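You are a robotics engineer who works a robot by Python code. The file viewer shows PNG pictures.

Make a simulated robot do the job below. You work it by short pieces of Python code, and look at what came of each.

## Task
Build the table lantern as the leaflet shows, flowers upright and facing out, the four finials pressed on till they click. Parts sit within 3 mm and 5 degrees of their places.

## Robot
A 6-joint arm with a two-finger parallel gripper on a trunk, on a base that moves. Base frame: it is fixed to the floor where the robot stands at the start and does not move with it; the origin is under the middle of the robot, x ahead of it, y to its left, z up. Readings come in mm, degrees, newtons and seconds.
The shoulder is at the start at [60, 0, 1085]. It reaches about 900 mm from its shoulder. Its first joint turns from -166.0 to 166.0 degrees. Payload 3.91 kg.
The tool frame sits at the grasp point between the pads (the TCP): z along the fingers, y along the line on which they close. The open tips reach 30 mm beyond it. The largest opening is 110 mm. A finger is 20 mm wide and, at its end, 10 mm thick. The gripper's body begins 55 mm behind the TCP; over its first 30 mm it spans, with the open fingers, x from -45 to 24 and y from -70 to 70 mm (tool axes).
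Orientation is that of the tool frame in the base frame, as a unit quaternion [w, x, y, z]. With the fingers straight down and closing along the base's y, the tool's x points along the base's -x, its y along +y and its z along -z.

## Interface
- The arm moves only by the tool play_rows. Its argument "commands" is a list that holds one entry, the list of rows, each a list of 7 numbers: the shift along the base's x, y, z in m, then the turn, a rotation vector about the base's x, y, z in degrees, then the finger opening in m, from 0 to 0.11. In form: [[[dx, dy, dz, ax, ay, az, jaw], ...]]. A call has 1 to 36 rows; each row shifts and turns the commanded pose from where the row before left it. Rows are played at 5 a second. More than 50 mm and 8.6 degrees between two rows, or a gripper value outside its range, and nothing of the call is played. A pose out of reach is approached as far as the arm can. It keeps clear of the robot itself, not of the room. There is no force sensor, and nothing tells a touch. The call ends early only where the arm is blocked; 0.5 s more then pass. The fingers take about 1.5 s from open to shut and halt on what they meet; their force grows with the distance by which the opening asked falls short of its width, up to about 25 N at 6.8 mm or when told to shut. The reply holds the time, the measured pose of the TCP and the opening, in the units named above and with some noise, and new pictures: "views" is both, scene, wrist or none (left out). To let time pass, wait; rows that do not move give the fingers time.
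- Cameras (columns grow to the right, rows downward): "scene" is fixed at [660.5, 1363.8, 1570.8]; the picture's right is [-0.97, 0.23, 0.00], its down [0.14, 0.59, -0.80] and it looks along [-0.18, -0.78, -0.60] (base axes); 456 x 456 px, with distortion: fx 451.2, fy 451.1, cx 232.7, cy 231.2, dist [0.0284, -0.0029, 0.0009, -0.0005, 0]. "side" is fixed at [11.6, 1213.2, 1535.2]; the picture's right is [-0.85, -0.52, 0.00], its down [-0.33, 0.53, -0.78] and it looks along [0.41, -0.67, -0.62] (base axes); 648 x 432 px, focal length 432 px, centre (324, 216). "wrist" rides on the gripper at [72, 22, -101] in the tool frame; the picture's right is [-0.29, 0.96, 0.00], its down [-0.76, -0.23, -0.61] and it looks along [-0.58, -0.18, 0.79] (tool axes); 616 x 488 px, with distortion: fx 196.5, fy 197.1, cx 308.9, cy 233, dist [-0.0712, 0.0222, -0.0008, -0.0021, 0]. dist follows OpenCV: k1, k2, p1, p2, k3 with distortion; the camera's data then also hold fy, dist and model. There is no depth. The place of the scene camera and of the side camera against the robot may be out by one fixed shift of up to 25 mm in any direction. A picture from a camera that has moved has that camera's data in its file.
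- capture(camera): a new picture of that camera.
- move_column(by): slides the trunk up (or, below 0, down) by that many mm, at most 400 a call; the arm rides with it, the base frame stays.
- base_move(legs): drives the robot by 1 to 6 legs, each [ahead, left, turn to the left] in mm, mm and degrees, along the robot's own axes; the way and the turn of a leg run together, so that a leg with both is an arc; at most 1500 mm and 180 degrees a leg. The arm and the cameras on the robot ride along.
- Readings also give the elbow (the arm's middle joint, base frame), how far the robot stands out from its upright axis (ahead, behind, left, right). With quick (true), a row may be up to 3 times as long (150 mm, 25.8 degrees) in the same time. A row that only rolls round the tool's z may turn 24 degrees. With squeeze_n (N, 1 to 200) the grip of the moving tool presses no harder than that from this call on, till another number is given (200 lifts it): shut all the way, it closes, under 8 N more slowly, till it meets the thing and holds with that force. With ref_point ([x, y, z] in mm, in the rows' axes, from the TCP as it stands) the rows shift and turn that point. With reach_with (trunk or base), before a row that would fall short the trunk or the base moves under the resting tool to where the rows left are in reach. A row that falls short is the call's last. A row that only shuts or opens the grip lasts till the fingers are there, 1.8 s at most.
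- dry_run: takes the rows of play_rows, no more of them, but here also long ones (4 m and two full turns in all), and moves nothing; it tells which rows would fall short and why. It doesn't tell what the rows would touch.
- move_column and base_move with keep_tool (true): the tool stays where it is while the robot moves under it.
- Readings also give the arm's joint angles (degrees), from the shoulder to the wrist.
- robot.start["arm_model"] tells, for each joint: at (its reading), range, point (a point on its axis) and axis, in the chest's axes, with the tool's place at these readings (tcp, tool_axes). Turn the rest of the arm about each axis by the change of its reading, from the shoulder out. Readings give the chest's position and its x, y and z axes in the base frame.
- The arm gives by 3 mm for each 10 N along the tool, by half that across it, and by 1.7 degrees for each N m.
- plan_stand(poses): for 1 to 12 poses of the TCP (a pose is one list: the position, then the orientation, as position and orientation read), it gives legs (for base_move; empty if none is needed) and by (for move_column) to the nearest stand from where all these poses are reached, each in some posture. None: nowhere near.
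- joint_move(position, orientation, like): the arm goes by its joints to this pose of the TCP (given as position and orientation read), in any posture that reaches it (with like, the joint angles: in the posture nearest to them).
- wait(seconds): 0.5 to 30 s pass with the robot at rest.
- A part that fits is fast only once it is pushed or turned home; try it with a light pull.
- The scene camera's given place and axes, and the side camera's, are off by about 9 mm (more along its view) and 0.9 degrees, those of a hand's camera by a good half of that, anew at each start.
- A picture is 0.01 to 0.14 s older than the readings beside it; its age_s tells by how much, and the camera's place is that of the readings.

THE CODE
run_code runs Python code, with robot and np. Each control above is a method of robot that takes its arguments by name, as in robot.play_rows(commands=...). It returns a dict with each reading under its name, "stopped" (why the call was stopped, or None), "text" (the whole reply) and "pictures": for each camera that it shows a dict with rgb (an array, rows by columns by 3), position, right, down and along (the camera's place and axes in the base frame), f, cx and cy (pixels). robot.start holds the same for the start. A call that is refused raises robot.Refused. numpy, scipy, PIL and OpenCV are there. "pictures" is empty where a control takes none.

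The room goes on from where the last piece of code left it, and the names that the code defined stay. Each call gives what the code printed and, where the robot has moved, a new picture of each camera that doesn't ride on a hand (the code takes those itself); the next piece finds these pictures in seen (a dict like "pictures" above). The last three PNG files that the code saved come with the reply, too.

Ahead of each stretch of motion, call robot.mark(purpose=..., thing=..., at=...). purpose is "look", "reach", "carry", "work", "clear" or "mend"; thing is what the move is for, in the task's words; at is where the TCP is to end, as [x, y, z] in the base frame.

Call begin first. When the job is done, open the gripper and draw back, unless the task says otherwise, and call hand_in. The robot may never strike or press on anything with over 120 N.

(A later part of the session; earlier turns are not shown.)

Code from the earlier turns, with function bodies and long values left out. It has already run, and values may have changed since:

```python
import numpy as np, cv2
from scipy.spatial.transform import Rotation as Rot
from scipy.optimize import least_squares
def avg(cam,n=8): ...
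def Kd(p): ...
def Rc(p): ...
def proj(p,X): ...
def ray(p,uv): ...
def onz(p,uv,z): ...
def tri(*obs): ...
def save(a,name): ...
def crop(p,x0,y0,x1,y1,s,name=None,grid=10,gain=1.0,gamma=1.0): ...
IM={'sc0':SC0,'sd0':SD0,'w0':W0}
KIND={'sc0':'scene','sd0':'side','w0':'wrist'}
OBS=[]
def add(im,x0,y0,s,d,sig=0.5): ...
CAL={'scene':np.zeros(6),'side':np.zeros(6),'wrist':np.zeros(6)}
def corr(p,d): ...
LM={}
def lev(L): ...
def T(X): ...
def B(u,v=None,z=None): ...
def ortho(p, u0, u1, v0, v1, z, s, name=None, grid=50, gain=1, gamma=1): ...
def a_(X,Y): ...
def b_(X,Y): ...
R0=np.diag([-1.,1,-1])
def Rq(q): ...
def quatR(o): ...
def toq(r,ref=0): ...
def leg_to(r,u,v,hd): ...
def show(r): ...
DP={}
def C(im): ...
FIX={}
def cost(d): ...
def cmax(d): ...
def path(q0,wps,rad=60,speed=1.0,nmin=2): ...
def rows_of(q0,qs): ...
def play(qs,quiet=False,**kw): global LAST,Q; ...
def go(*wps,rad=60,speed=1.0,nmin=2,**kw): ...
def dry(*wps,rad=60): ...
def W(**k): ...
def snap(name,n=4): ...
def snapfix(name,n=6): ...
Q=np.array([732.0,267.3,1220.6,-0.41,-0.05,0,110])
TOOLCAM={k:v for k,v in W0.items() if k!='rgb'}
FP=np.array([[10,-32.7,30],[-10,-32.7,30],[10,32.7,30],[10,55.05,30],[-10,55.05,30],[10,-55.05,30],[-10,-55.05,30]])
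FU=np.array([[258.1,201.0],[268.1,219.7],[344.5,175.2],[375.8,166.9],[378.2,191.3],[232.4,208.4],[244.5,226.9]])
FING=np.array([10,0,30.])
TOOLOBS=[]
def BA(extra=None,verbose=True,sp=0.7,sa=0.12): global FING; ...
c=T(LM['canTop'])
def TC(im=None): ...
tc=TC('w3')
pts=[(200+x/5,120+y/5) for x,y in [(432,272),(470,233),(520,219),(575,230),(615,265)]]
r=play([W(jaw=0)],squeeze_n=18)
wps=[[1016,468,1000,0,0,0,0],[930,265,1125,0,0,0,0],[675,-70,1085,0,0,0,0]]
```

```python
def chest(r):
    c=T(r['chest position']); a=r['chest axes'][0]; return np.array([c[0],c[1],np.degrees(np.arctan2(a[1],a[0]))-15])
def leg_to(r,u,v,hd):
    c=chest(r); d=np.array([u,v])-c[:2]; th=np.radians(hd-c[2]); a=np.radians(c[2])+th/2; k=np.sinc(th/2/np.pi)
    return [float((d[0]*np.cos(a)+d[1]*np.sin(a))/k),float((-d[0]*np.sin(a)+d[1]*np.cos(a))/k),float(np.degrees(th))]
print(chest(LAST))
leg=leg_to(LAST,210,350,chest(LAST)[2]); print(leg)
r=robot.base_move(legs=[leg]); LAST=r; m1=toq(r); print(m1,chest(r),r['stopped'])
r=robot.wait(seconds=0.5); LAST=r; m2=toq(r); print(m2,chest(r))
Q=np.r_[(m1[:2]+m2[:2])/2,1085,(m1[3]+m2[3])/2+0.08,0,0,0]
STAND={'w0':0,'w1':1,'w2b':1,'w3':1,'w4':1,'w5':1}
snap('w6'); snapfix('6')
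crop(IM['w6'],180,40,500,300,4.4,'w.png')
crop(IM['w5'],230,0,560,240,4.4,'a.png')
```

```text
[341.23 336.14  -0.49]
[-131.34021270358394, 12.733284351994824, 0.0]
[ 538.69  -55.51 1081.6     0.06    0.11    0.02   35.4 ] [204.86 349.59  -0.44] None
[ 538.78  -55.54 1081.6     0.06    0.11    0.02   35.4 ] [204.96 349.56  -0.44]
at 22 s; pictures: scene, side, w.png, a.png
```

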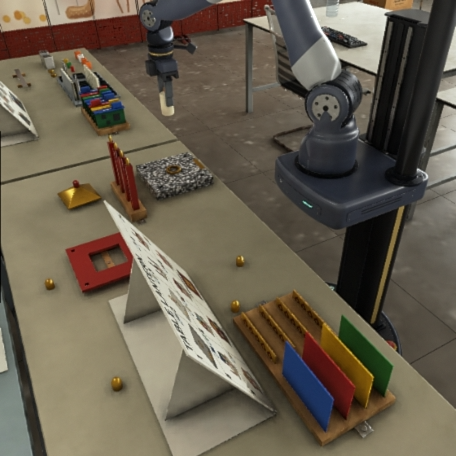

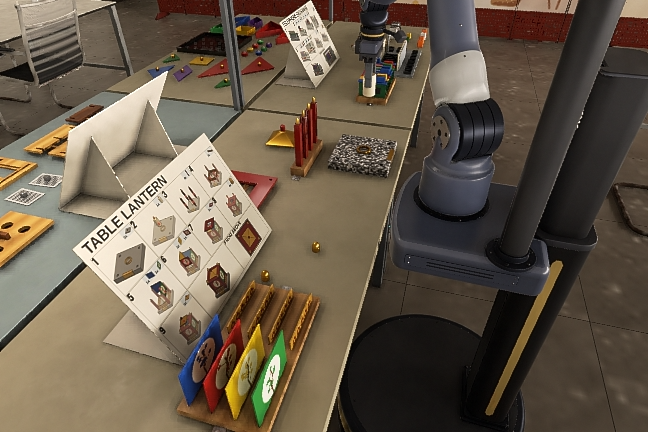

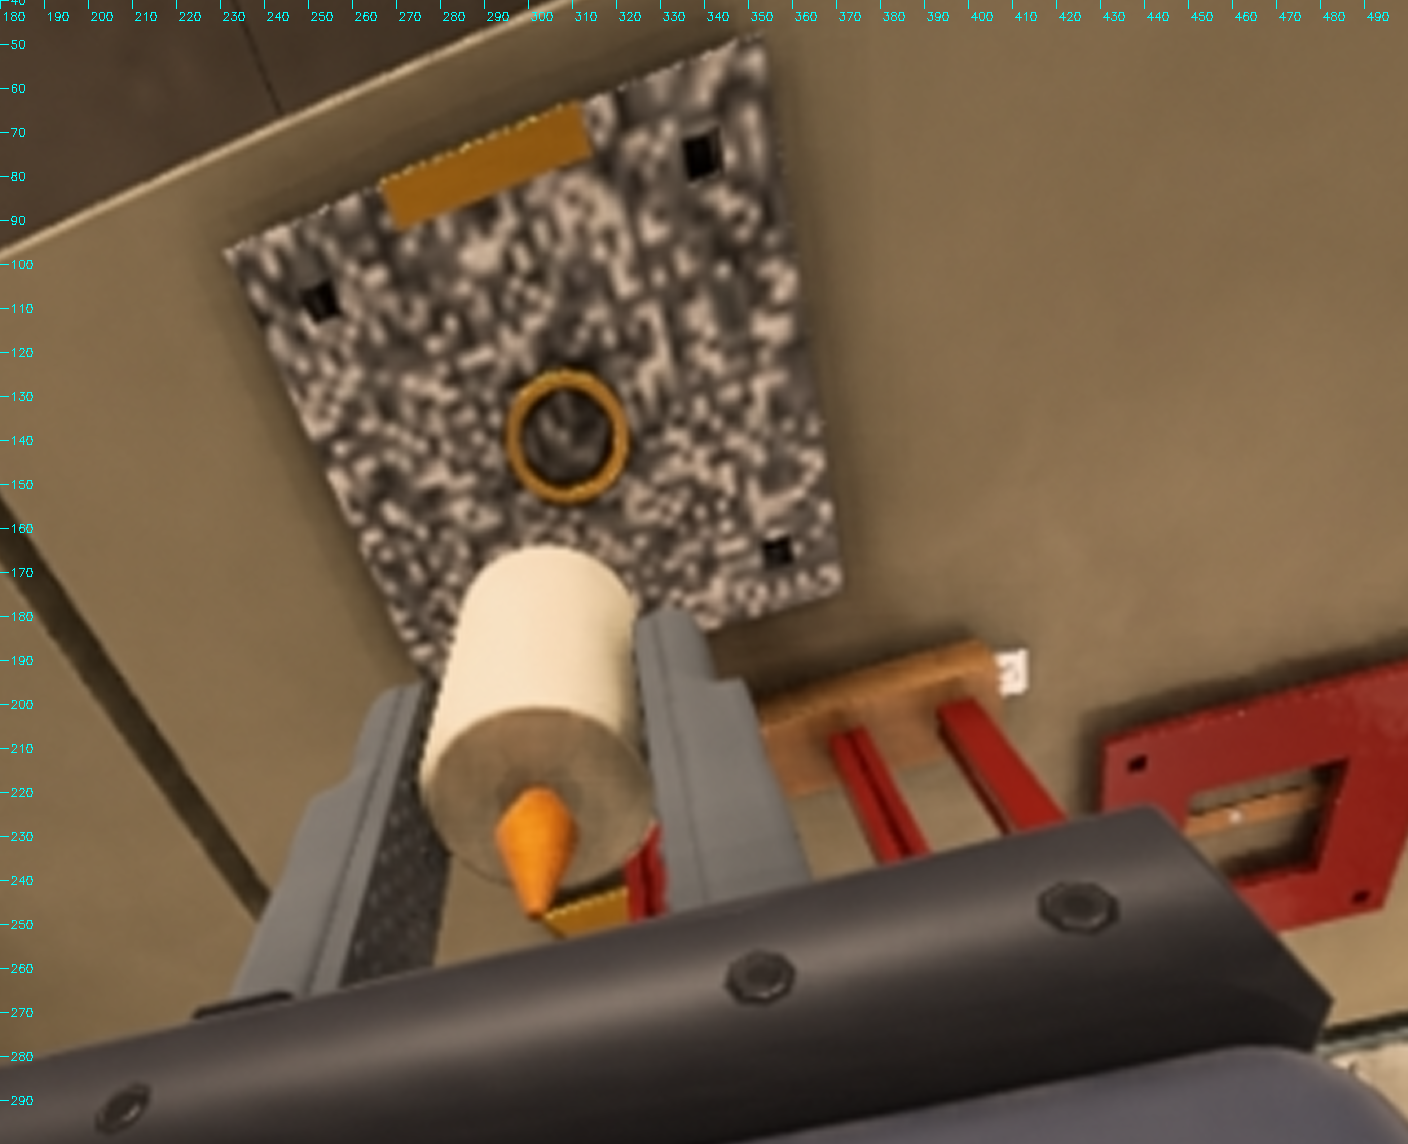

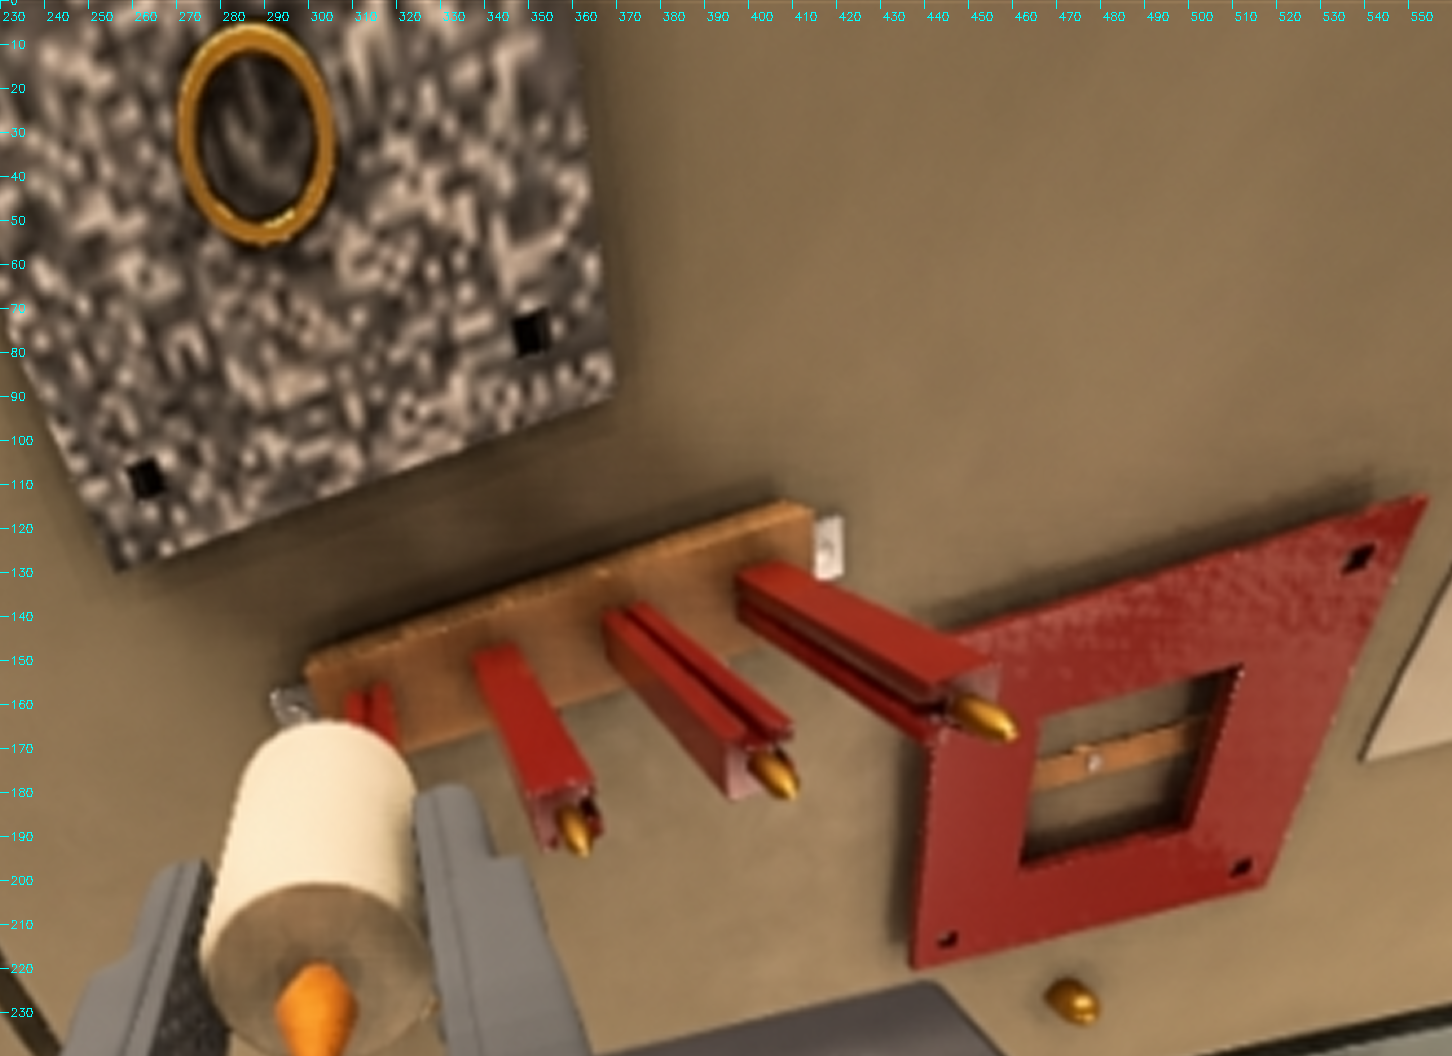

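```python
add('w6',180,40,4.4,dict(hFR=(321,302),hFL=(701,156),hBL=(777,551),ring=(568,437),fFR=(1137,764),fBL=(1360,897),iFL=(1348,759)))
add('w5',230,0,4.4,dict(hBR=(146,478),hBL=(531,333),ring=(257,138),fFL=(1358,558),fBL=(1241,867),fBR=(948,939),iFL=(1243,664),iBR=(1020,868),finC=(1073,1001),t4=(1013,733),t3=(793,793),t2=(583,850)))
STAND['w6']=2; CUR=2
def cam_from_q(q,p):
    R=Rq(q); o=dict(p); o['position']=B(q[:3])+R@TOOLCAM['position']
    o['right'],o['down'],o['along']=Rc(TOOLCAM)@R.T
    return o
def camq(im):
    return cam_from_q(IM[im]['q'],IM[im]) if 'q' in IM[im] else IM[im]
SO={0:np.zeros(4),1:np.zeros(4),2:np.zeros(4)}
def stand_corr(p,s):
    R=Rot.from_euler('z',s[3],degrees=True).as_matrix(); o=dict(p); c=B(540,100,0)
    o['position']=R@(p['position']-c)+c+B(s[:3]); o['right'],o['down'],o['along']=Rc(p)@R.T
    return o
def C(im):
    if KIND[im]!='wrist': return corr(IM[im],CAL[KIND[im]])
    return corr(corr(stand_corr(camq(im),SO[STAND.get(im,CUR)]),CAL['wrist']),DP.get(im,np.zeros(6)))
ZB=[828.5]
LOOSE=set()
def BA(extra=None,verbose=True,sp=0.5,sa=0.12,nfev=15):
    global FING
    from collections import Counter
    cnt=Counter(o[1] for o in OBS)
    names=sorted(n for n in cnt if cnt[n]>=2)
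    X0=[LM[n] if n in LM else tri(*[(C(o[0]),o[2]) for o in OBS if o[1]==n])[0] for n in names]
    ims=sorted({o[0] for o in OBS}); wi=[i for i in ims if KIND[i]=='wrist']
    idx={n:i for i,n in enumerate(names)}
    by={im:[o for o in OBS if o[0]==im and o[1] in idx] for im in ims}
    A={im:(np.array([idx[o[1]] for o in by[im]],int),np.array([o[2] for o in by[im]]),np.array([o[3] for o in by[im]])[:,None]) for im in ims if by[im]}
    st=[s for s in SO if s!=2]
    sg=np.r_[[15,15,18,.7,.7,.7],[15,15,18,.7,.7,.7],[5,5,7,.5,.5,.5],np.ravel([[3,3,3,.6,.6,.6] if i in LOOSE else [sp,sp,sp,sa,sa,sa] for i in wi]),[1.5,1.5,.7,.15]*len(st),[50],[.5,2,1]]
    n0=len(sg); js=18+6*len(wi)
    pl=np.array([i for n,i in idx.items() if n[:2]=='tx' or n in('hFL','hFR','hBL','hBR')])
    base={im:(camq(im) if im in wi else IM[im]) for im in A}
    def obsres(x,im,X):
        cal={'scene':x[:6],'side':x[6:12],'wrist':x[12:18]}; p=base[im]
        if im in wi:
            s=STAND.get(im,CUR)
            if s in st: j=js+4*st.index(s); p=stand_corr(p,x[j:j+4])
            j=18+6*wi.index(im); p=corr(corr(p,cal['wrist']),x[j:j+6])
        else: p=corr(p,cal[KIND[im]])
        return proj(p,X[A[im][0]])-A[im][1]
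    def rest(x):
        X=x[n0:].reshape(-1,3); res=[x[:n0]/sg]
        tc=corr(TOOLCAM,x[12:18])
        res.append((proj(tc,FP+np.sign(FP)*x[n0-3:n0])-FU).ravel()/0.8)
        for P,uv,s_ in TOOLOBS: res.append((proj(tc,P)[0]-uv)/s_)
        for n,(P,s_) in FIX.items():
            if n in idx: res.append((X[idx[n]]-P)/s_)
        res.append((X[pl,2]-828.5-x[n0-4])/0.1)
        if extra: res.append(np.array(extra({n:X[i] for n,i in idx.items()})))
        return np.concatenate(res)
    def f(x):
        X=x[n0:].reshape(-1,3)
        return np.concatenate([rest(x)]+[(obsres(x,im,X)/A[im][2]).ravel() for im in A])
    def jac(x):
        X=x[n0:].reshape(-1,3); r0=rest(x); h=1e-4
        J0=np.zeros((len(r0),len(x)))
        for j in range(len(x)):
            if j>=n0 and names[(j-n0)//3][:2]=='tx' and (j-n0)%3<2: continue
            y=x.copy(); y[j]+=h; J0[:,j]=(rest(y)-r0)/h
        Js=[J0]
        for im in A:
            e0=obsres(x,im,X); Ji=np.zeros((e0.size,len(x))); k={'scene':0,'side':6,'wrist':12}[KIND[im]]
            cols=list(range(k,k+6))
            if im in wi:
                j=18+6*wi.index(im); cols+=list(range(j,j+6)); s=STAND.get(im,CUR)
                if s in st: j=js+4*st.index(s); cols+=list(range(j,j+4))
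            for j in cols:
                y=x.copy(); y[j]+=h; Ji[:,j]=((obsres(y,im,X)-e0)/A[im][2]).ravel()/h
            for a in range(3):
                Y=X.copy(); Y[:,a]+=h; d=(obsres(x,im,Y)-e0)/A[im][2]/h; n=np.arange(len(d))
                Ji[2*n,n0+3*A[im][0]+a]=d[:,0]; Ji[2*n+1,n0+3*A[im][0]+a]=d[:,1]
            Js.append(Ji)
        return np.vstack(Js)
    x=np.r_[CAL['scene'],CAL['side'],CAL['wrist'],np.ravel([DP.get(i,np.zeros(6)) for i in wi]),np.ravel([SO[s] for s in st]),ZB[0]-828.5,FING,np.ravel(X0)]
    for it in range(nfev):
        r=f(x); J=jac(x); w=1/np.sqrt(np.sqrt(1+(r/2)**2)); Jw=J*w[:,None]
        Hh=Jw.T@Jw+1e-9*np.eye(len(x)); dx=-np.linalg.solve(Hh,Jw.T@(r*w)); x=x+dx
        if np.abs(dx).max()<0.02: break
    sd_=np.sqrt(np.diag(np.linalg.inv(Hh)))
    CAL['scene'],CAL['side'],CAL['wrist']=x[:6],x[6:12],x[12:18]; FING=x[n0-3:n0]; ZB[0]=828.5+x[n0-4]
    for j,i in enumerate(wi): DP[i]=x[18+6*j:24+6*j]
    for j,s in enumerate(st): SO[s]=x[js+4*j:js+4+4*j]
    for n,i in idx.items(): LM[n]=x[n0+3*i:n0+3+3*i]
    X=x[n0:].reshape(-1,3)
    out=[(im,o[1],e) for im in A for o,e in zip(by[im],obsres(x,im,X))]
    if verbose:
        print('wrist',CAL['wrist'],'+-',sd_[12:18],'fing',FING,'zb',round(ZB[0],2),'SO',SO)
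        for k in list(DP)[-7:]: print(' ',k,DP[k])
        print('rms',np.sqrt(np.mean([o[2]**2 for o in out])).round(3),'tx',np.sqrt(np.mean([o[2]**2 for o in out if o[1][:2]=='tx'] or [0])).round(3),[(a,b,np.round(e,1)) for a,b,e in out if np.abs(e).max()>1.0][:12])
    return out
LOOSE|={'w0','w1'}
BA(lev)
for n in ['hFL','hFR','hBL','hBR','ring','t1','t2','t3','t4']: print(n,T(LM[n]))
o=[ortho(C(i),440,645,-155,50,ZB[0],3,grid=0) for i in ['w6','w5','w1','w0']]
save(np.vstack([np.hstack(o[:2]),np.hstack(o[2:])]),'a.png')
```

```text
wrist [ 6.14  4.16 -0.21 -0.47 -0.75  0.27] +- [0.58 0.76 1.63 0.2  0.18 0.13] fing [-0.37  1.08  0.43] zb 829.11 SO {0: array([0.03, 0.04, 0.13, 0.01]), 1: array([-1.15,  0.49, -0.32, -0.06]), 2: array([0., 0., 0., 0.])}
  w0 [ 0.2   1.51 -1.93 -0.14  0.2  -0.  ]
  w1 [2.21 4.16 0.5  0.34 0.28 0.01]
  w2b [-0.05 -0.46 -0.14  0.1  -0.04  0.03]
  w3 [ 0.07  0.48  0.03 -0.06  0.01 -0.  ]
  w5 [-0.06 -0.32  0.14 -0.05 -0.   -0.04]
  w6 [ 0.11  0.01 -0.01  0.02 -0.02  0.04]
rms 0.253 tx 0.0 [('sc0', 'hFR', array([-0.9,  1.1])), ('sc0', 'iBL', array([-1.1, -0.1]))]
hFL [472.89  15.43 829.1 ]
hFR [ 473.52 -125.18  829.11]
hBL [613.43  16.51 829.1 ]
hBR [ 613.98 -123.69  829.11]
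ring [543.25 -53.3  835.54]
t1 [718.2  -68.39 987.5 ]
t2 [718.38 -16.68 987.46]
t3 [717.88  35.82 987.45]
t4 [717.73  88.37 987.34]
at 22 s; pictures: a.png
```

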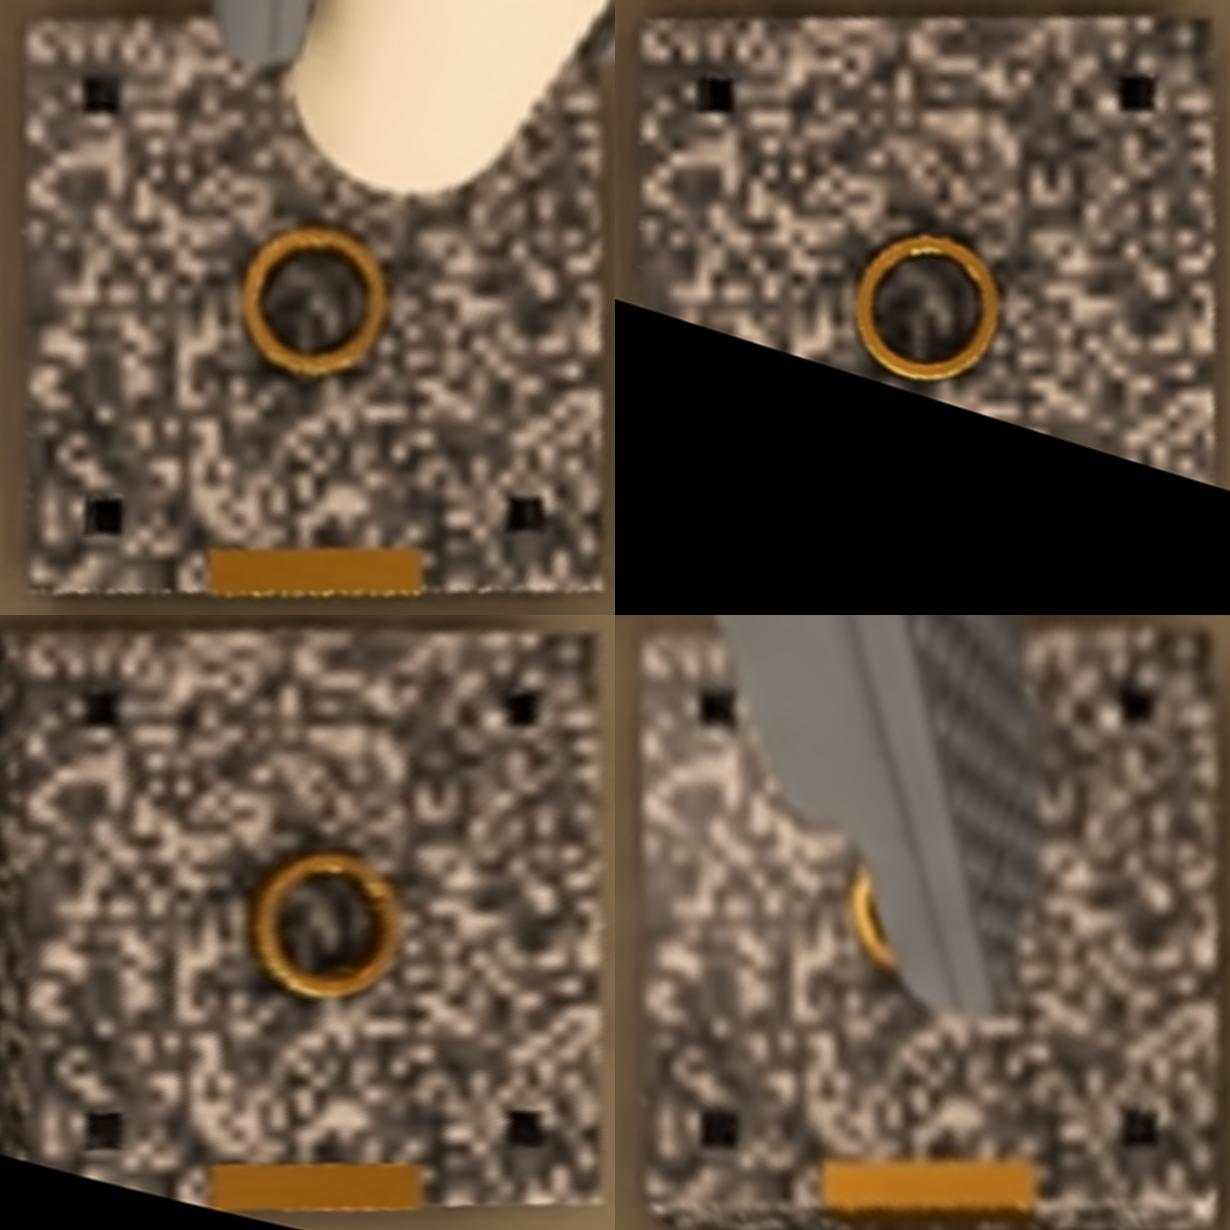

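```python
S_=3.0; UB=(440,645,-155,50)
def gray_ortho(im):
    o=ortho(C(im),*UB,ZB[0],S_,grid=0).astype(np.float32).mean(2)
    return o
g6,g5,g1=[gray_ortho(i) for i in ['w6','w5','w1']]
def nrm(g): return (g-g[40:200,40:180].mean())/g[40:200,40:180].std()
REF=nrm(g6); m=np.zeros_like(REF); m[:215,170:]=1; m=cv2.GaussianBlur(m,(0,0),3); REF=REF*(1-m)+nrm(g5)*m
REFZ=ZB[0]
TXP={}
for i,u in enumerate(np.arange(461,630,15)):
    for j,v in enumerate(np.arange(-136,32,15)):
        if np.hypot(u-543,v+54)<40: continue
        if u<480 and abs(v+54)<48: continue
        if abs(abs(u-543)-70)<16 and abs(abs(v+54)-70)<16: continue
        TXP[f'tx{i}_{j}']=(u,v)
def texmatch(im,sr=4,thr=0.85,sig=0.3,hw=9):
    OBS[:]=[o for o in OBS if not(o[0]==im and o[1][:2]=='tx')]
    g=gray_ortho(im); p=C(im); h=int(hw*S_); s=int(sr*S_); n=0; sh=[]
    mmpp=np.linalg.norm(p['position']-B(543,-54,829))/196
    if mmpp<1.6: g=cv2.GaussianBlur(g,(0,0),S_*0.55*np.sqrt(1.7**2-mmpp**2))
    g=cv2.copyMakeBorder(g,40,40,40,40,cv2.BORDER_CONSTANT)
    for k,(u,v) in TXP.items():
        y=int(round((UB[1]-u)*S_)); x=int(round((UB[3]-v)*S_))
        t=REF[y-h:y+h+1,x-h:x+h+1]; a=g[y+40-h-s:y+40+h+s+1,x+40-h-s:x+40+h+s+1]
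        if a[s:-s,s:-s].min()<1: continue
        c=cv2.matchTemplate(a,t.astype(np.float32),cv2.TM_CCOEFF_NORMED); iy,ix=np.unravel_index(c.argmax(),c.shape)
        if c.max()<thr or min(iy,ix)==0 or max(iy,ix)==2*s: continue
        dy=iy-s+0.5*(c[iy-1,ix]-c[iy+1,ix])/(c[iy-1,ix]-2*c[iy,ix]+c[iy+1,ix]); dx=ix-s+0.5*(c[iy,ix-1]-c[iy,ix+1])/(c[iy,ix-1]-2*c[iy,ix]+c[iy,ix+1])
        X=B(u-dy/S_,v-dx/S_,ZB[0]); OBS.append((im,k,proj(p,X)[0],sig)); n+=1; sh.append((-dy/S_,-dx/S_))
        if k not in LM: LM[k]=B(u,v,ZB[0])
    print(im,'matches',n,'shift',np.mean(sh,0) if n else None,np.std(sh,0) if n else None)
for i in ['w6','w5','w1','w0']: texmatch(i)
BA(lev)
def holes():
    Hh=np.array([T(LM[n]) for n in ['hFL','hFR','hBL','hBR']]); return Hh
print(holes(),holes().mean(0),T(LM['ring']))
c=holes().mean(0)
go([c[0]-0.5,c[1],909,0,0,0,0],speed=0.8)
snap('w7'); texmatch('w7'); BA(lev)
crop(IM['w7'],230,110,390,260,8,'w.png')
```

```text
w6 matches 72 shift [-0.03 -0.07] [0.08 0.16]
w5 matches 61 shift [0.13 0.25] [0.16 0.27]
w1 matches 91 shift [-0.07  0.01] [0.2  0.22]
w0 matches 67 shift [ 0.4  -0.09] [0.12 0.19]
wrist [ 5.81  4.22  0.18 -0.42 -0.65  0.34] +- [0.47 0.7  1.5  0.16 0.14 0.11] fing [-0.39  0.96  0.46] zb 829.51 SO {0: array([0.1 , 0.04, 0.14, 0.01]), 1: array([-1.59,  0.41, -0.  , -0.04]), 2: array([0., 0., 0., 0.])}
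  w0 [ 0.34  1.77 -1.9  -0.05  0.17  0.02]
  w1 [ 2.51  3.63 -0.43  0.21  0.25 -0.05]
  w2b [-0.07 -0.46 -0.16  0.1  -0.04  0.03]
  w3 [ 0.1   0.49  0.03 -0.06  0.01 -0.  ]
  w5 [-0.09 -0.25  0.04 -0.05 -0.01 -0.05]
  w6 [ 0.13 -0.06  0.15  0.02 -0.01  0.08]
rms 0.148 tx 0.024 [('sc0', 'hFR', array([-0.9,  1.1])), ('sc0', 'iBL', array([-1.2, -0.1]))]
[[ 472.94   15.98  829.51]
 [ 473.62 -124.37  829.52]
 [ 613.18   16.92  829.51]
 [ 613.77 -123.2   829.52]] [543.38 -53.67 829.51] [543.11 -52.91 835.87]
n 8 cmd [542.9 -53.7 909.    0.    0.    0.    0. ] err [-0.28 -1.55 -1.3   0.06  0.02 -0.11] gap 35.4 J [55.0, 54.9, 0.0, 81.8, -0.2, 43.1, -55.3] trunk 5.0 stop None
w7 matches 61 shift [-0.    1.64] [0.2  0.28]
wrist [ 5.64  4.3  -0.05 -0.42 -0.59  0.36] +- [0.42 0.65 1.44 0.13 0.12 0.1 ] fing [-0.38  1.01  0.4 ] zb 829.56 SO {0: array([0.1 , 0.13, 0.13, 0.  ]), 1: array([-1.51,  0.9 , -0.02, -0.06]), 2: array([0., 0., 0., 0.])}
  w0 [ 0.64  1.5  -1.88 -0.04  0.15  0.03]
  w1 [ 2.88  3.49 -0.58  0.19  0.2  -0.06]
  w2b [-0.08 -0.46 -0.16  0.1  -0.05  0.03]
  w3 [ 0.12  0.5   0.03 -0.06  0.02 -0.  ]
  w5 [-0.07 -0.27  0.04 -0.05 -0.02 -0.04]
  w6 [ 0.36 -0.1   0.19  0.04  0.    0.12]
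  w7 [-0.29  0.08 -0.04 -0.02  0.01 -0.04]
rms 0.14 tx 0.03 [('sc0', 'hFR', array([-0.9,  1.1])), ('sc0', 'iBL', array([-1.3, -0. ]))]
at 24 s; pictures: scene, side, w.png
```

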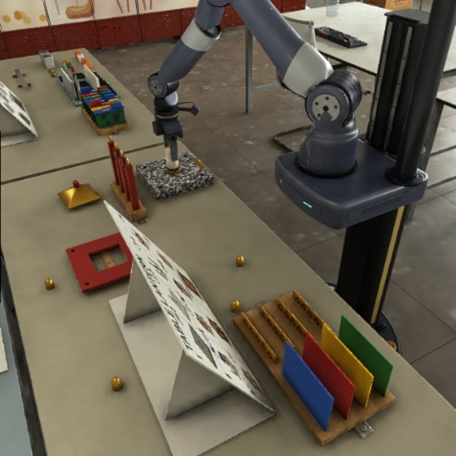

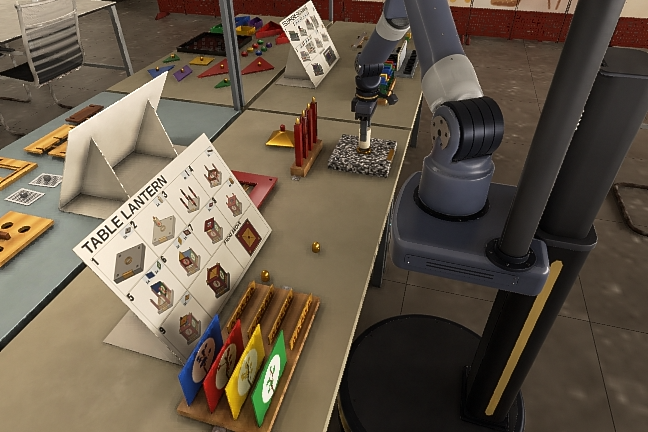

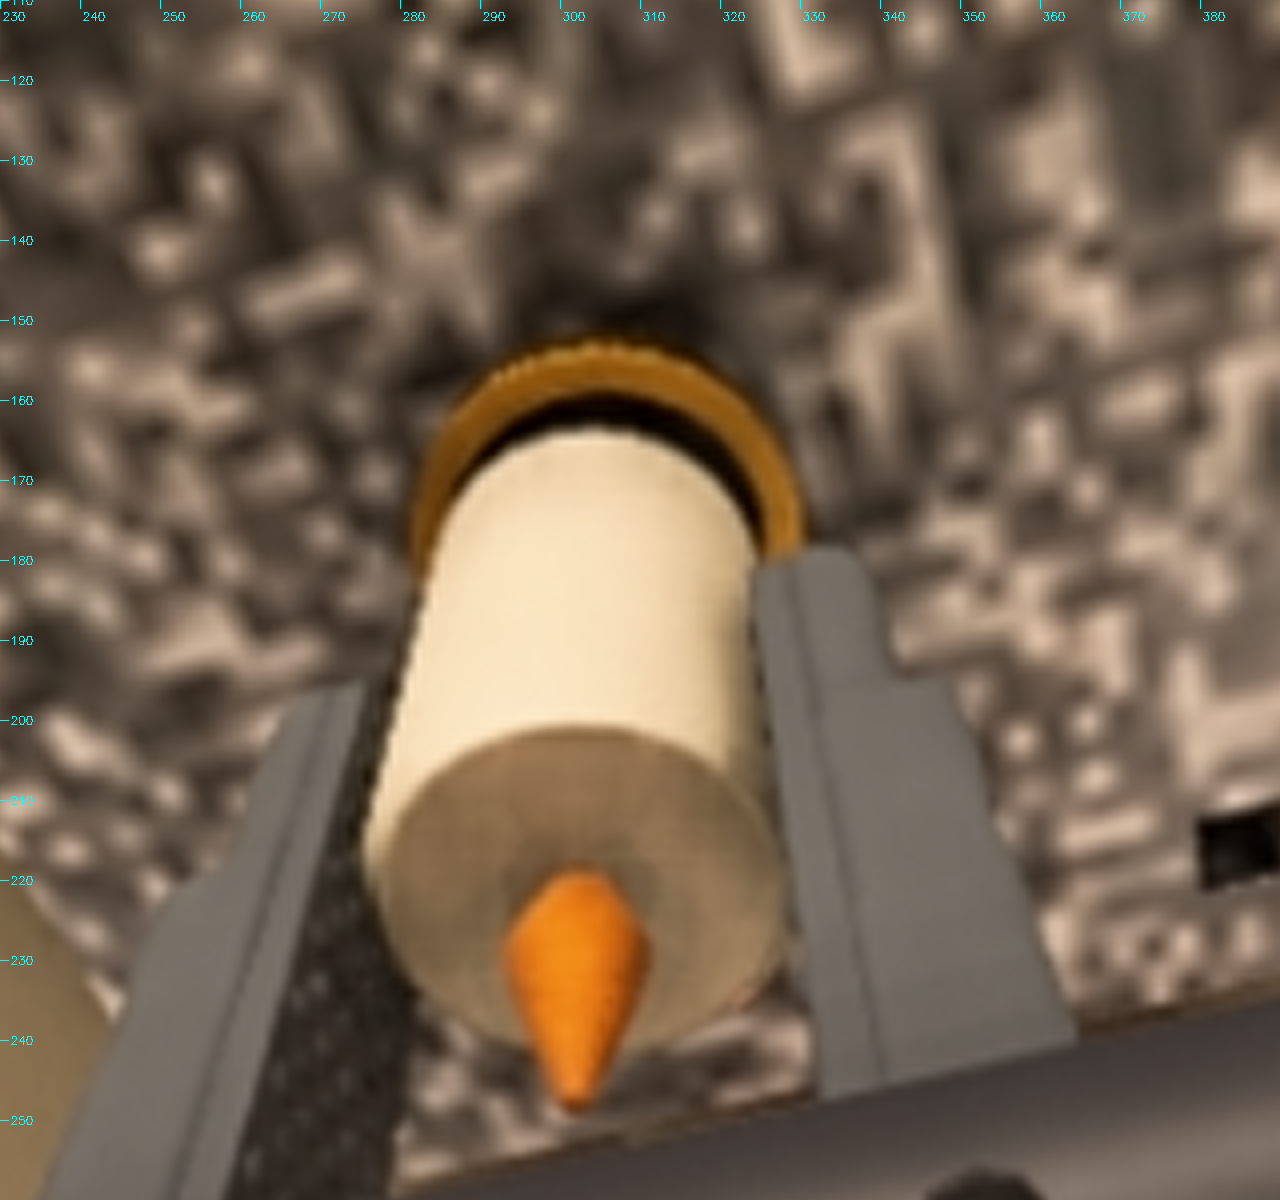

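```python
def toolpose(im):
    # actual tool pose of a wrist picture from its fitted camera
    p=C(im); tc=TC(); R=Rc(p).T@Rc(tc); return p['position']-R@tc['position'],R
def circ(P,r=None):
    P=np.array(P)[:,:2]
    if r is None: s=least_squares(lambda x:np.linalg.norm(P-x[:2],axis=1)-x[2],[*P.mean(0),15])
    else: s=least_squares(lambda x:np.linalg.norm(P-x[:2],axis=1)-r,P.mean(0)+[5,0])
    return s.x.round(2),np.abs(s.fun).max().round(2)
w=C('w7'); px=lambda L:[(230+x/8,110+y/8) for x,y in L]
tp,R=toolpose('w7'); print('tool',T(tp))
print('ring out',circ(T(onz(w,px([(412,520),(447,425),(520,363),(600,342),(700,370),(770,435),(805,520)]),836))))
print('ring in',circ(T(onz(w,px([(470,450),(530,405),(600,392),(680,415),(750,490)]),836))))
for z in (845,847,849): print('candle bottom',z,circ(T(onz(w,px([(455,490),(510,448),(595,428),(680,450),(740,505)]),z))),circ(T(onz(w,px([(455,490),(510,448),(595,428),(680,450),(740,505)]),z)),17.7))
for z in (903,906,909): print('candle top',z,circ(T(onz(w,px([(381,880),(430,785),(580,727),(720,770),(785,880),(740,1000),(420,990)]),z))))
print(holes().mean(0))
```

```text
tool [542.87 -53.96 909.11]
ring out (array([543.57, -52.81,  23.  ]), np.float64(0.33))
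ring in (array([544.68, -54.29,  19.36]), np.float64(0.08))
candle bottom 845 (array([546.03, -55.06,  19.86]), np.float64(0.09)) (array([543.56, -54.16]), np.float64(0.7))
candle bottom 847 (array([545.19, -54.73,  19.62]), np.float64(0.09)) (array([543.  , -53.93]), np.float64(0.62))
candle bottom 849 (array([544.35, -54.41,  19.39]), np.float64(0.09)) (array([542.43, -53.7 ]), np.float64(0.54))
candle top 903 (array([547.71, -55.13,  17.19]), np.float64(0.18))
candle top 906 (array([545.74, -54.38,  16.72]), np.float64(0.17))
candle top 909 (array([543.77, -53.64,  16.25]), np.float64(0.17))
[543.36 -52.98 829.56]
at 24 s; pictures: none, as the robot has not moved
```

```python
go(W(u=543.3,v=-52.9,z=902),W(u=543.3,v=-52.9,z=890.5),rad=3,speed=0.2)
snap('w8'); texmatch('w8'); BA(lev,verbose=False); print(T(toolpose('w8')[0]))
crop(IM['w8'],230,110,390,260,8,'w.png')
```

```text
n 4 cmd [543.3 -52.9 890.5   0.    0.    0.    0. ] err [ 0.91 -1.71  0.2   0.06  0.    0.  ] gap 35.4 J [54.9, 57.0, 0.0, 81.5, 0.0, 41.4, -55.3] trunk 5.0 stop None
w8 matches 61 shift [-0.92  1.2 ] [0.52 0.83]
[543.47 -52.71 891.69]
at 25 s; pictures: scene, side, w.png
```

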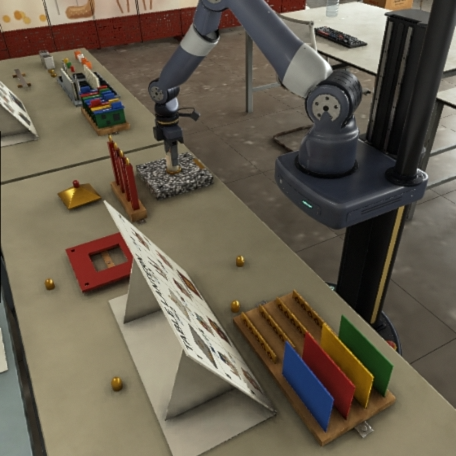

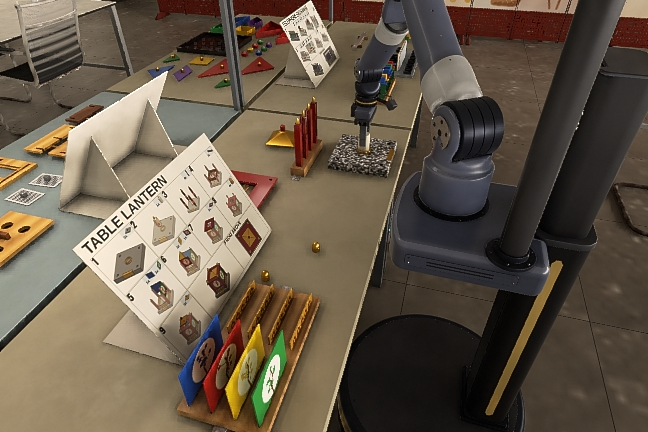

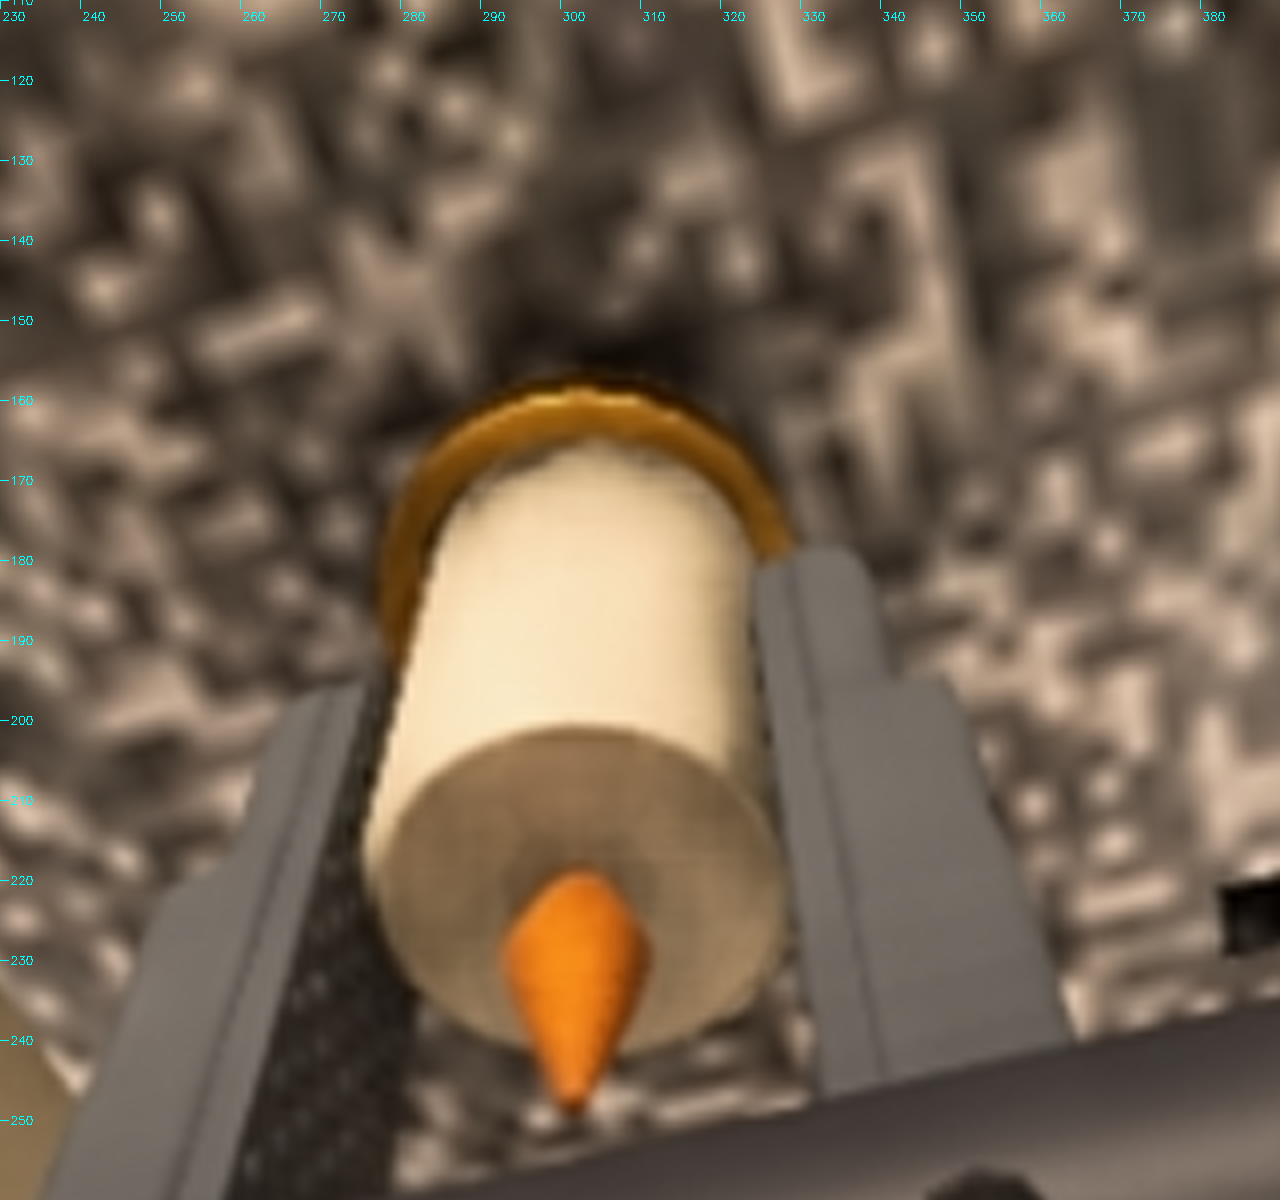

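```python
LOOSE.add('w8'); BA(lev,verbose=False)
robot.mark(purpose='clear',thing='candle',at=B(543,-53,960).tolist())
play([W(jaw=54)])
robot.mark(purpose='reach',thing='post for the front left corner',at=B(718,88.4,955).tolist())
go([543.3,-52.9,985,0,0,0,54],[650,40,1040,0,0,0,44],[718,88.6,1030,0,0,0,38],rad=45)
snap('w9'); texmatch('w9')
crop(IM['w9'],100,0,460,280,4,'w.png',grid=20)
crop(IM['w9'],150,130,340,290,7.5,'a.png',gamma=0.8)
```

```text
n 1 cmd [543.3 -52.9 890.5   0.    0.    0.   54. ] err [-0.61 -1.2  -1.4   0.06  0.    0.  ] gap 53.7 J [54.9, 57.2, 0.0, 81.5, 0.0, 41.2, -55.3] trunk 5.0 stop None
n 10 cmd [ 718.    88.6 1030.     0.     0.     0.    38. ] err [ 2.45 -0.88 -3.8  -0.3   0.36 -0.07] gap 38.3 J [29.4, 46.5, 0.0, 71.8, -0.2, 61.9, -29.5] trunk 5.0 stop None
w9 matches 53 shift [-2.42 -2.1 ] [0.13 0.49]
at 29 s; pictures: scene, side, w.png, a.png
```

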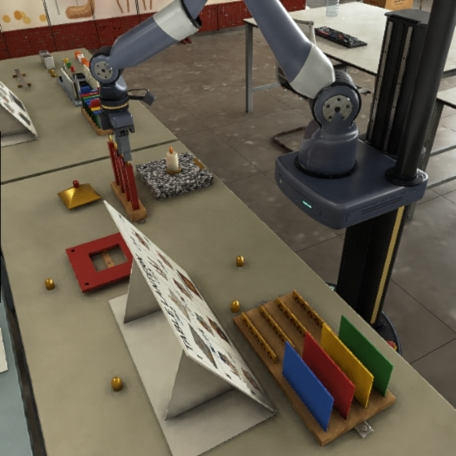

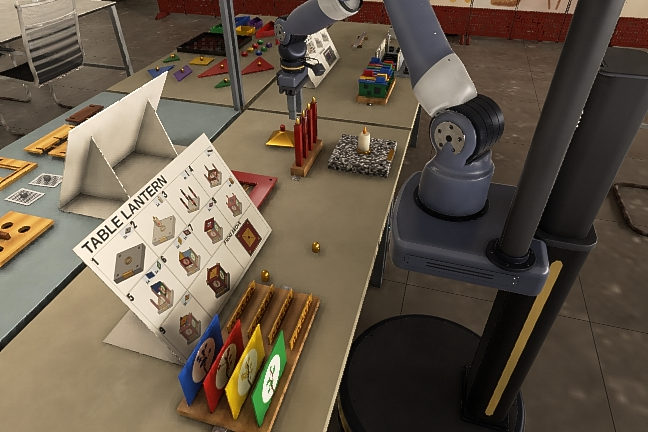

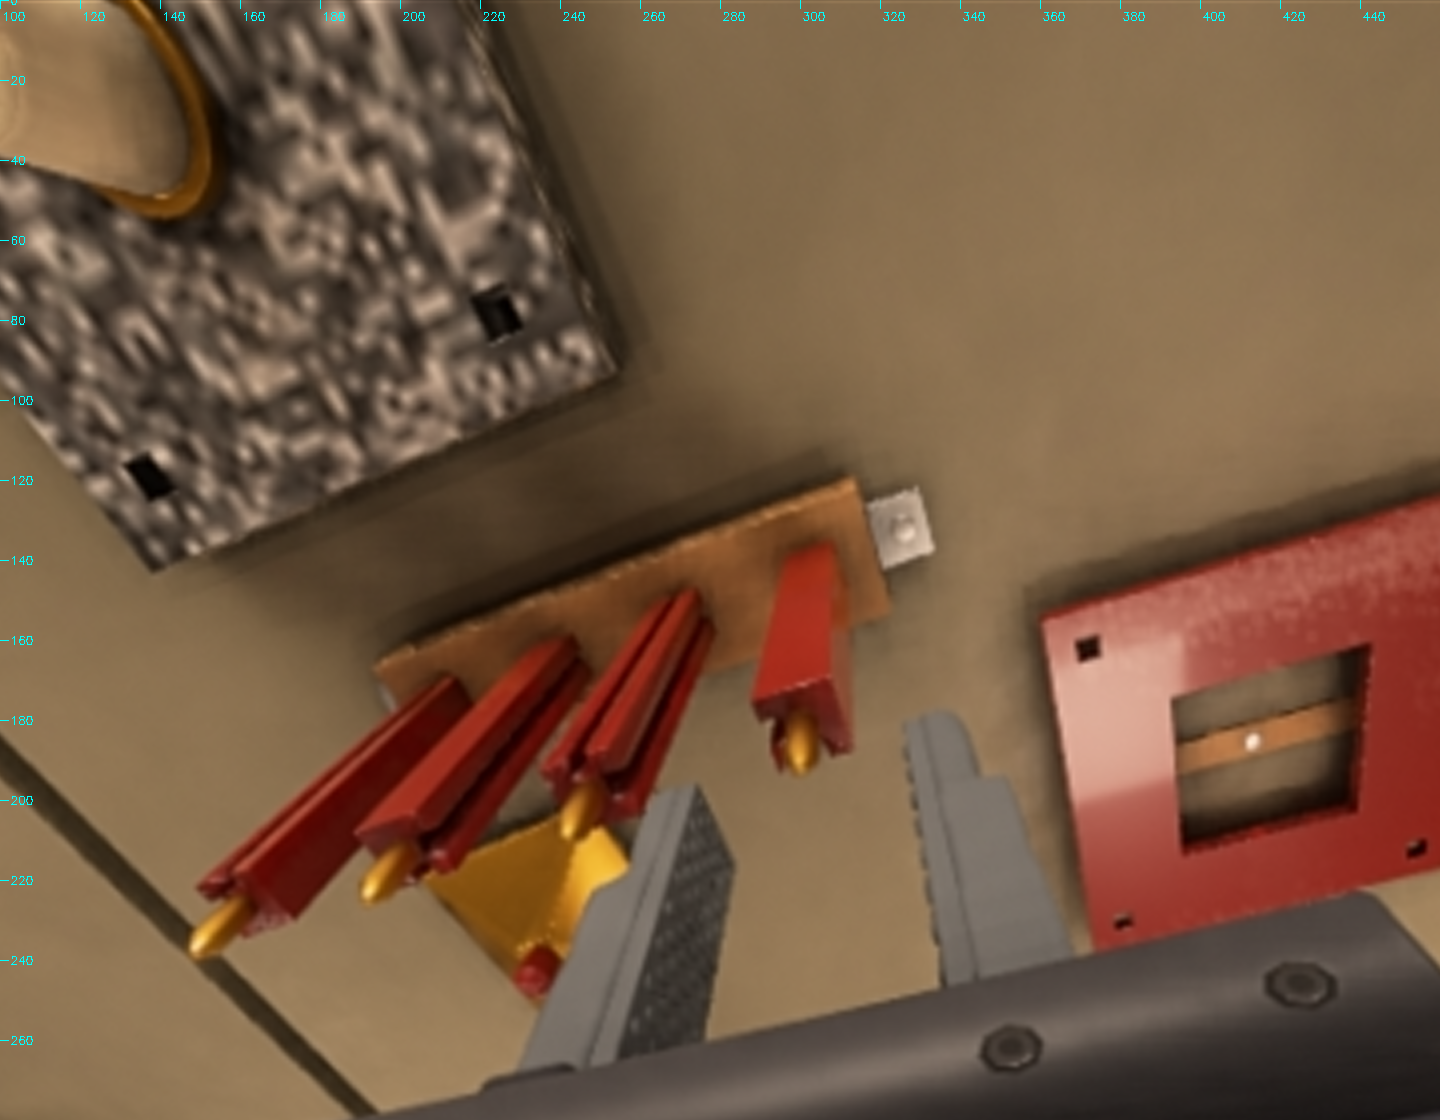

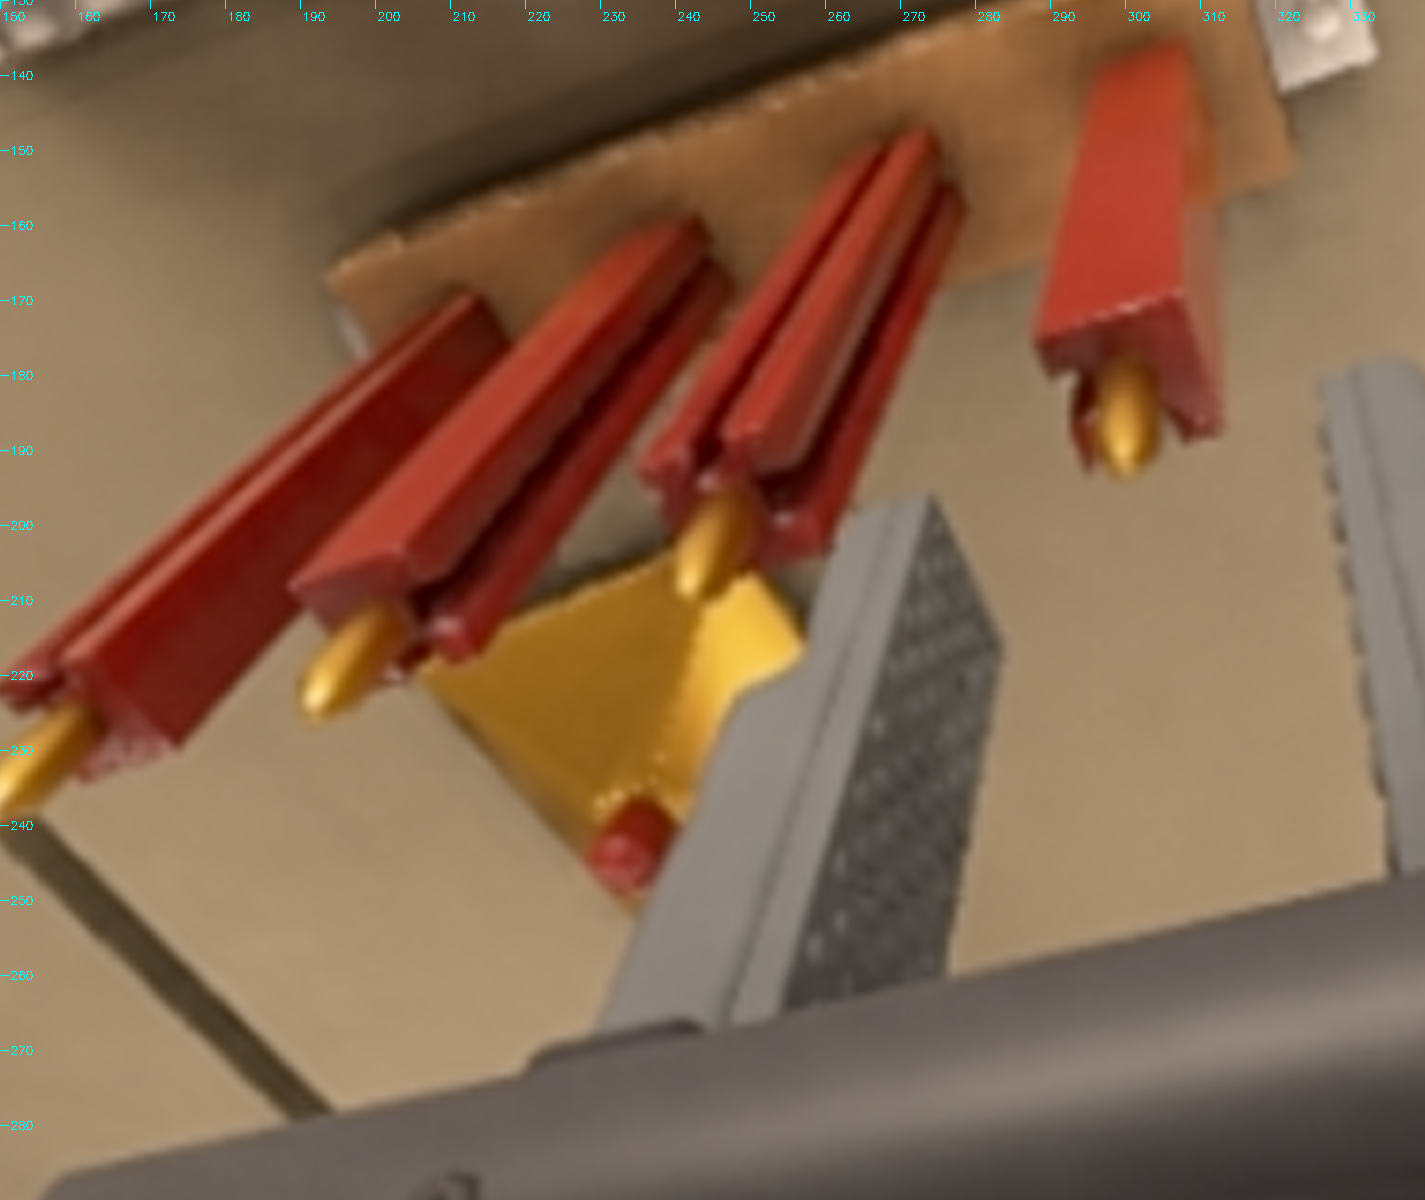

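```python
snap('w9b'); texmatch('w9b',sr=6); LOOSE|={'w9','w9b'}
add('w9b',100,0,4,dict(hBR=(149,476),hBL=(496,313),fFR=(1087,647),fBR=(1123,921),fBL=(1416,848),iFR=(1171,698),iFL=(1372,644),t1=(195,951),t2=(366,897),t3=(570,835),t4=(799,769),knob=(537,970)))
add('w9b',150,130,7.5,dict(p4a=(1035,340),p4b=(1182,291),p4c=(1224,432),p3a=(639,466),p3c=(833,548),p2a=(291,587),p2b=(410,548),p4fa=(1100,70),p4fb=(1186,39),rkFL=(1209,-80),rkFR=(325,275)))
OBS[:]=[o for o in OBS if o[1]!='rkFL']
add('w5',230,0,4.4,dict(p4a=(930,699),p4b=(998,662),p3a=(730,755),p2a=(533,799),p2b=(589,779),p4fa=(738,573),p4fb=(789,561),rkFR=(309,664)),0.7)
BA(lev)
for i in ['w9','w9b']:
    tp,R=toolpose(i); print(i,T(tp)-Q[:3],Rot.from_matrix(R@R0).as_euler('ZYX',degrees=True)-[15,0,0])
for n in ['t1','t2','t3','t4','p4a','p4b','p3a','p2a','p2b','p4fa','p4fb','rkFR']: print(n,T(LM[n]))
r=robot.wait(seconds=0.5); print(toq(r)-Q, r['joint angles'])
snap('w9c'); texmatch('w9c',sr=6)
print(holes())
```

```text
w9b matches 53 shift [-2.42 -2.1 ] [0.13 0.48]
wrist [ 5.59  4.25  0.31 -0.41 -0.58  0.34] +- [0.4  0.64 1.42 0.12 0.11 0.1 ] fing [-0.4   0.9   0.43] zb 829.33 SO {0: array([0.11, 0.08, 0.13, 0.  ]), 1: array([-1.91,  0.86, -0.03, -0.06]), 2: array([0., 0., 0., 0.])}
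  w3 [ 0.1   0.51  0.03 -0.06  0.01 -0.  ]
  w5 [-0.05 -0.31  0.08 -0.09 -0.01 -0.04]
  w6 [ 0.31 -0.12  0.17  0.05  0.01  0.11]
  w7 [-0.34  0.05 -0.12 -0.02  0.   -0.05]
  w8 [ 0.16  1.49 -1.33  0.07  0.07 -0.02]
  w9 [ 1.87  0.62  3.14  0.23 -0.02  0.12]
  w9b [ 2.32  0.53  3.56  0.27 -0.09  0.05]
rms 0.179 tx 0.04 [('sc0', 'hFR', array([-1. ,  1.2])), ('sc0', 'iBL', array([-1.3, -0. ])), ('w5', 'p4a', array([-0.1, -3. ])), ('w5', 'p3a', array([-0.2, -3.1])), ('w5', 'rkFR', array([0.1, 1.2]))]
w9 [ 2.45  1.14 -2.39] [-0.11  0.2   0.12]
w9b [ 2.64  1.4  -2.83] [-0.1   0.27  0.05]
t1 [717.84 -68.07 987.94]
t2 [717.68 -16.31 987.83]
t3 [717.49  36.4  987.7 ]
t4 [717.29  88.34 988.07]
p4a [709.34  79.06 967.44]
p4b [708.94  96.86 965.85]
p3a [709.02  27.74 968.54]
p2a [709.41 -24.54 968.69]
p2b [710.52  -8.64 964.94]
p4fa [708.23  79.32 830.48]
p4fb [707.42  96.82 834.63]
rkFR [694.81 -88.75 829.22]
[ 2.43 -0.97 -3.8  -0.3   0.36 -0.07  0.3 ] [29.4, 46.5, 0.0, 71.8, -0.2, 61.9, -29.5]
w9c matches 53 shift [-1.7  -1.63] [0.11 0.43]
[[ 472.92   16.57  829.32]
 [ 473.64 -123.75  829.34]
 [ 613.16   17.49  829.33]
 [ 613.7  -122.6   829.33]]
at 30 s; pictures: scene, side
```

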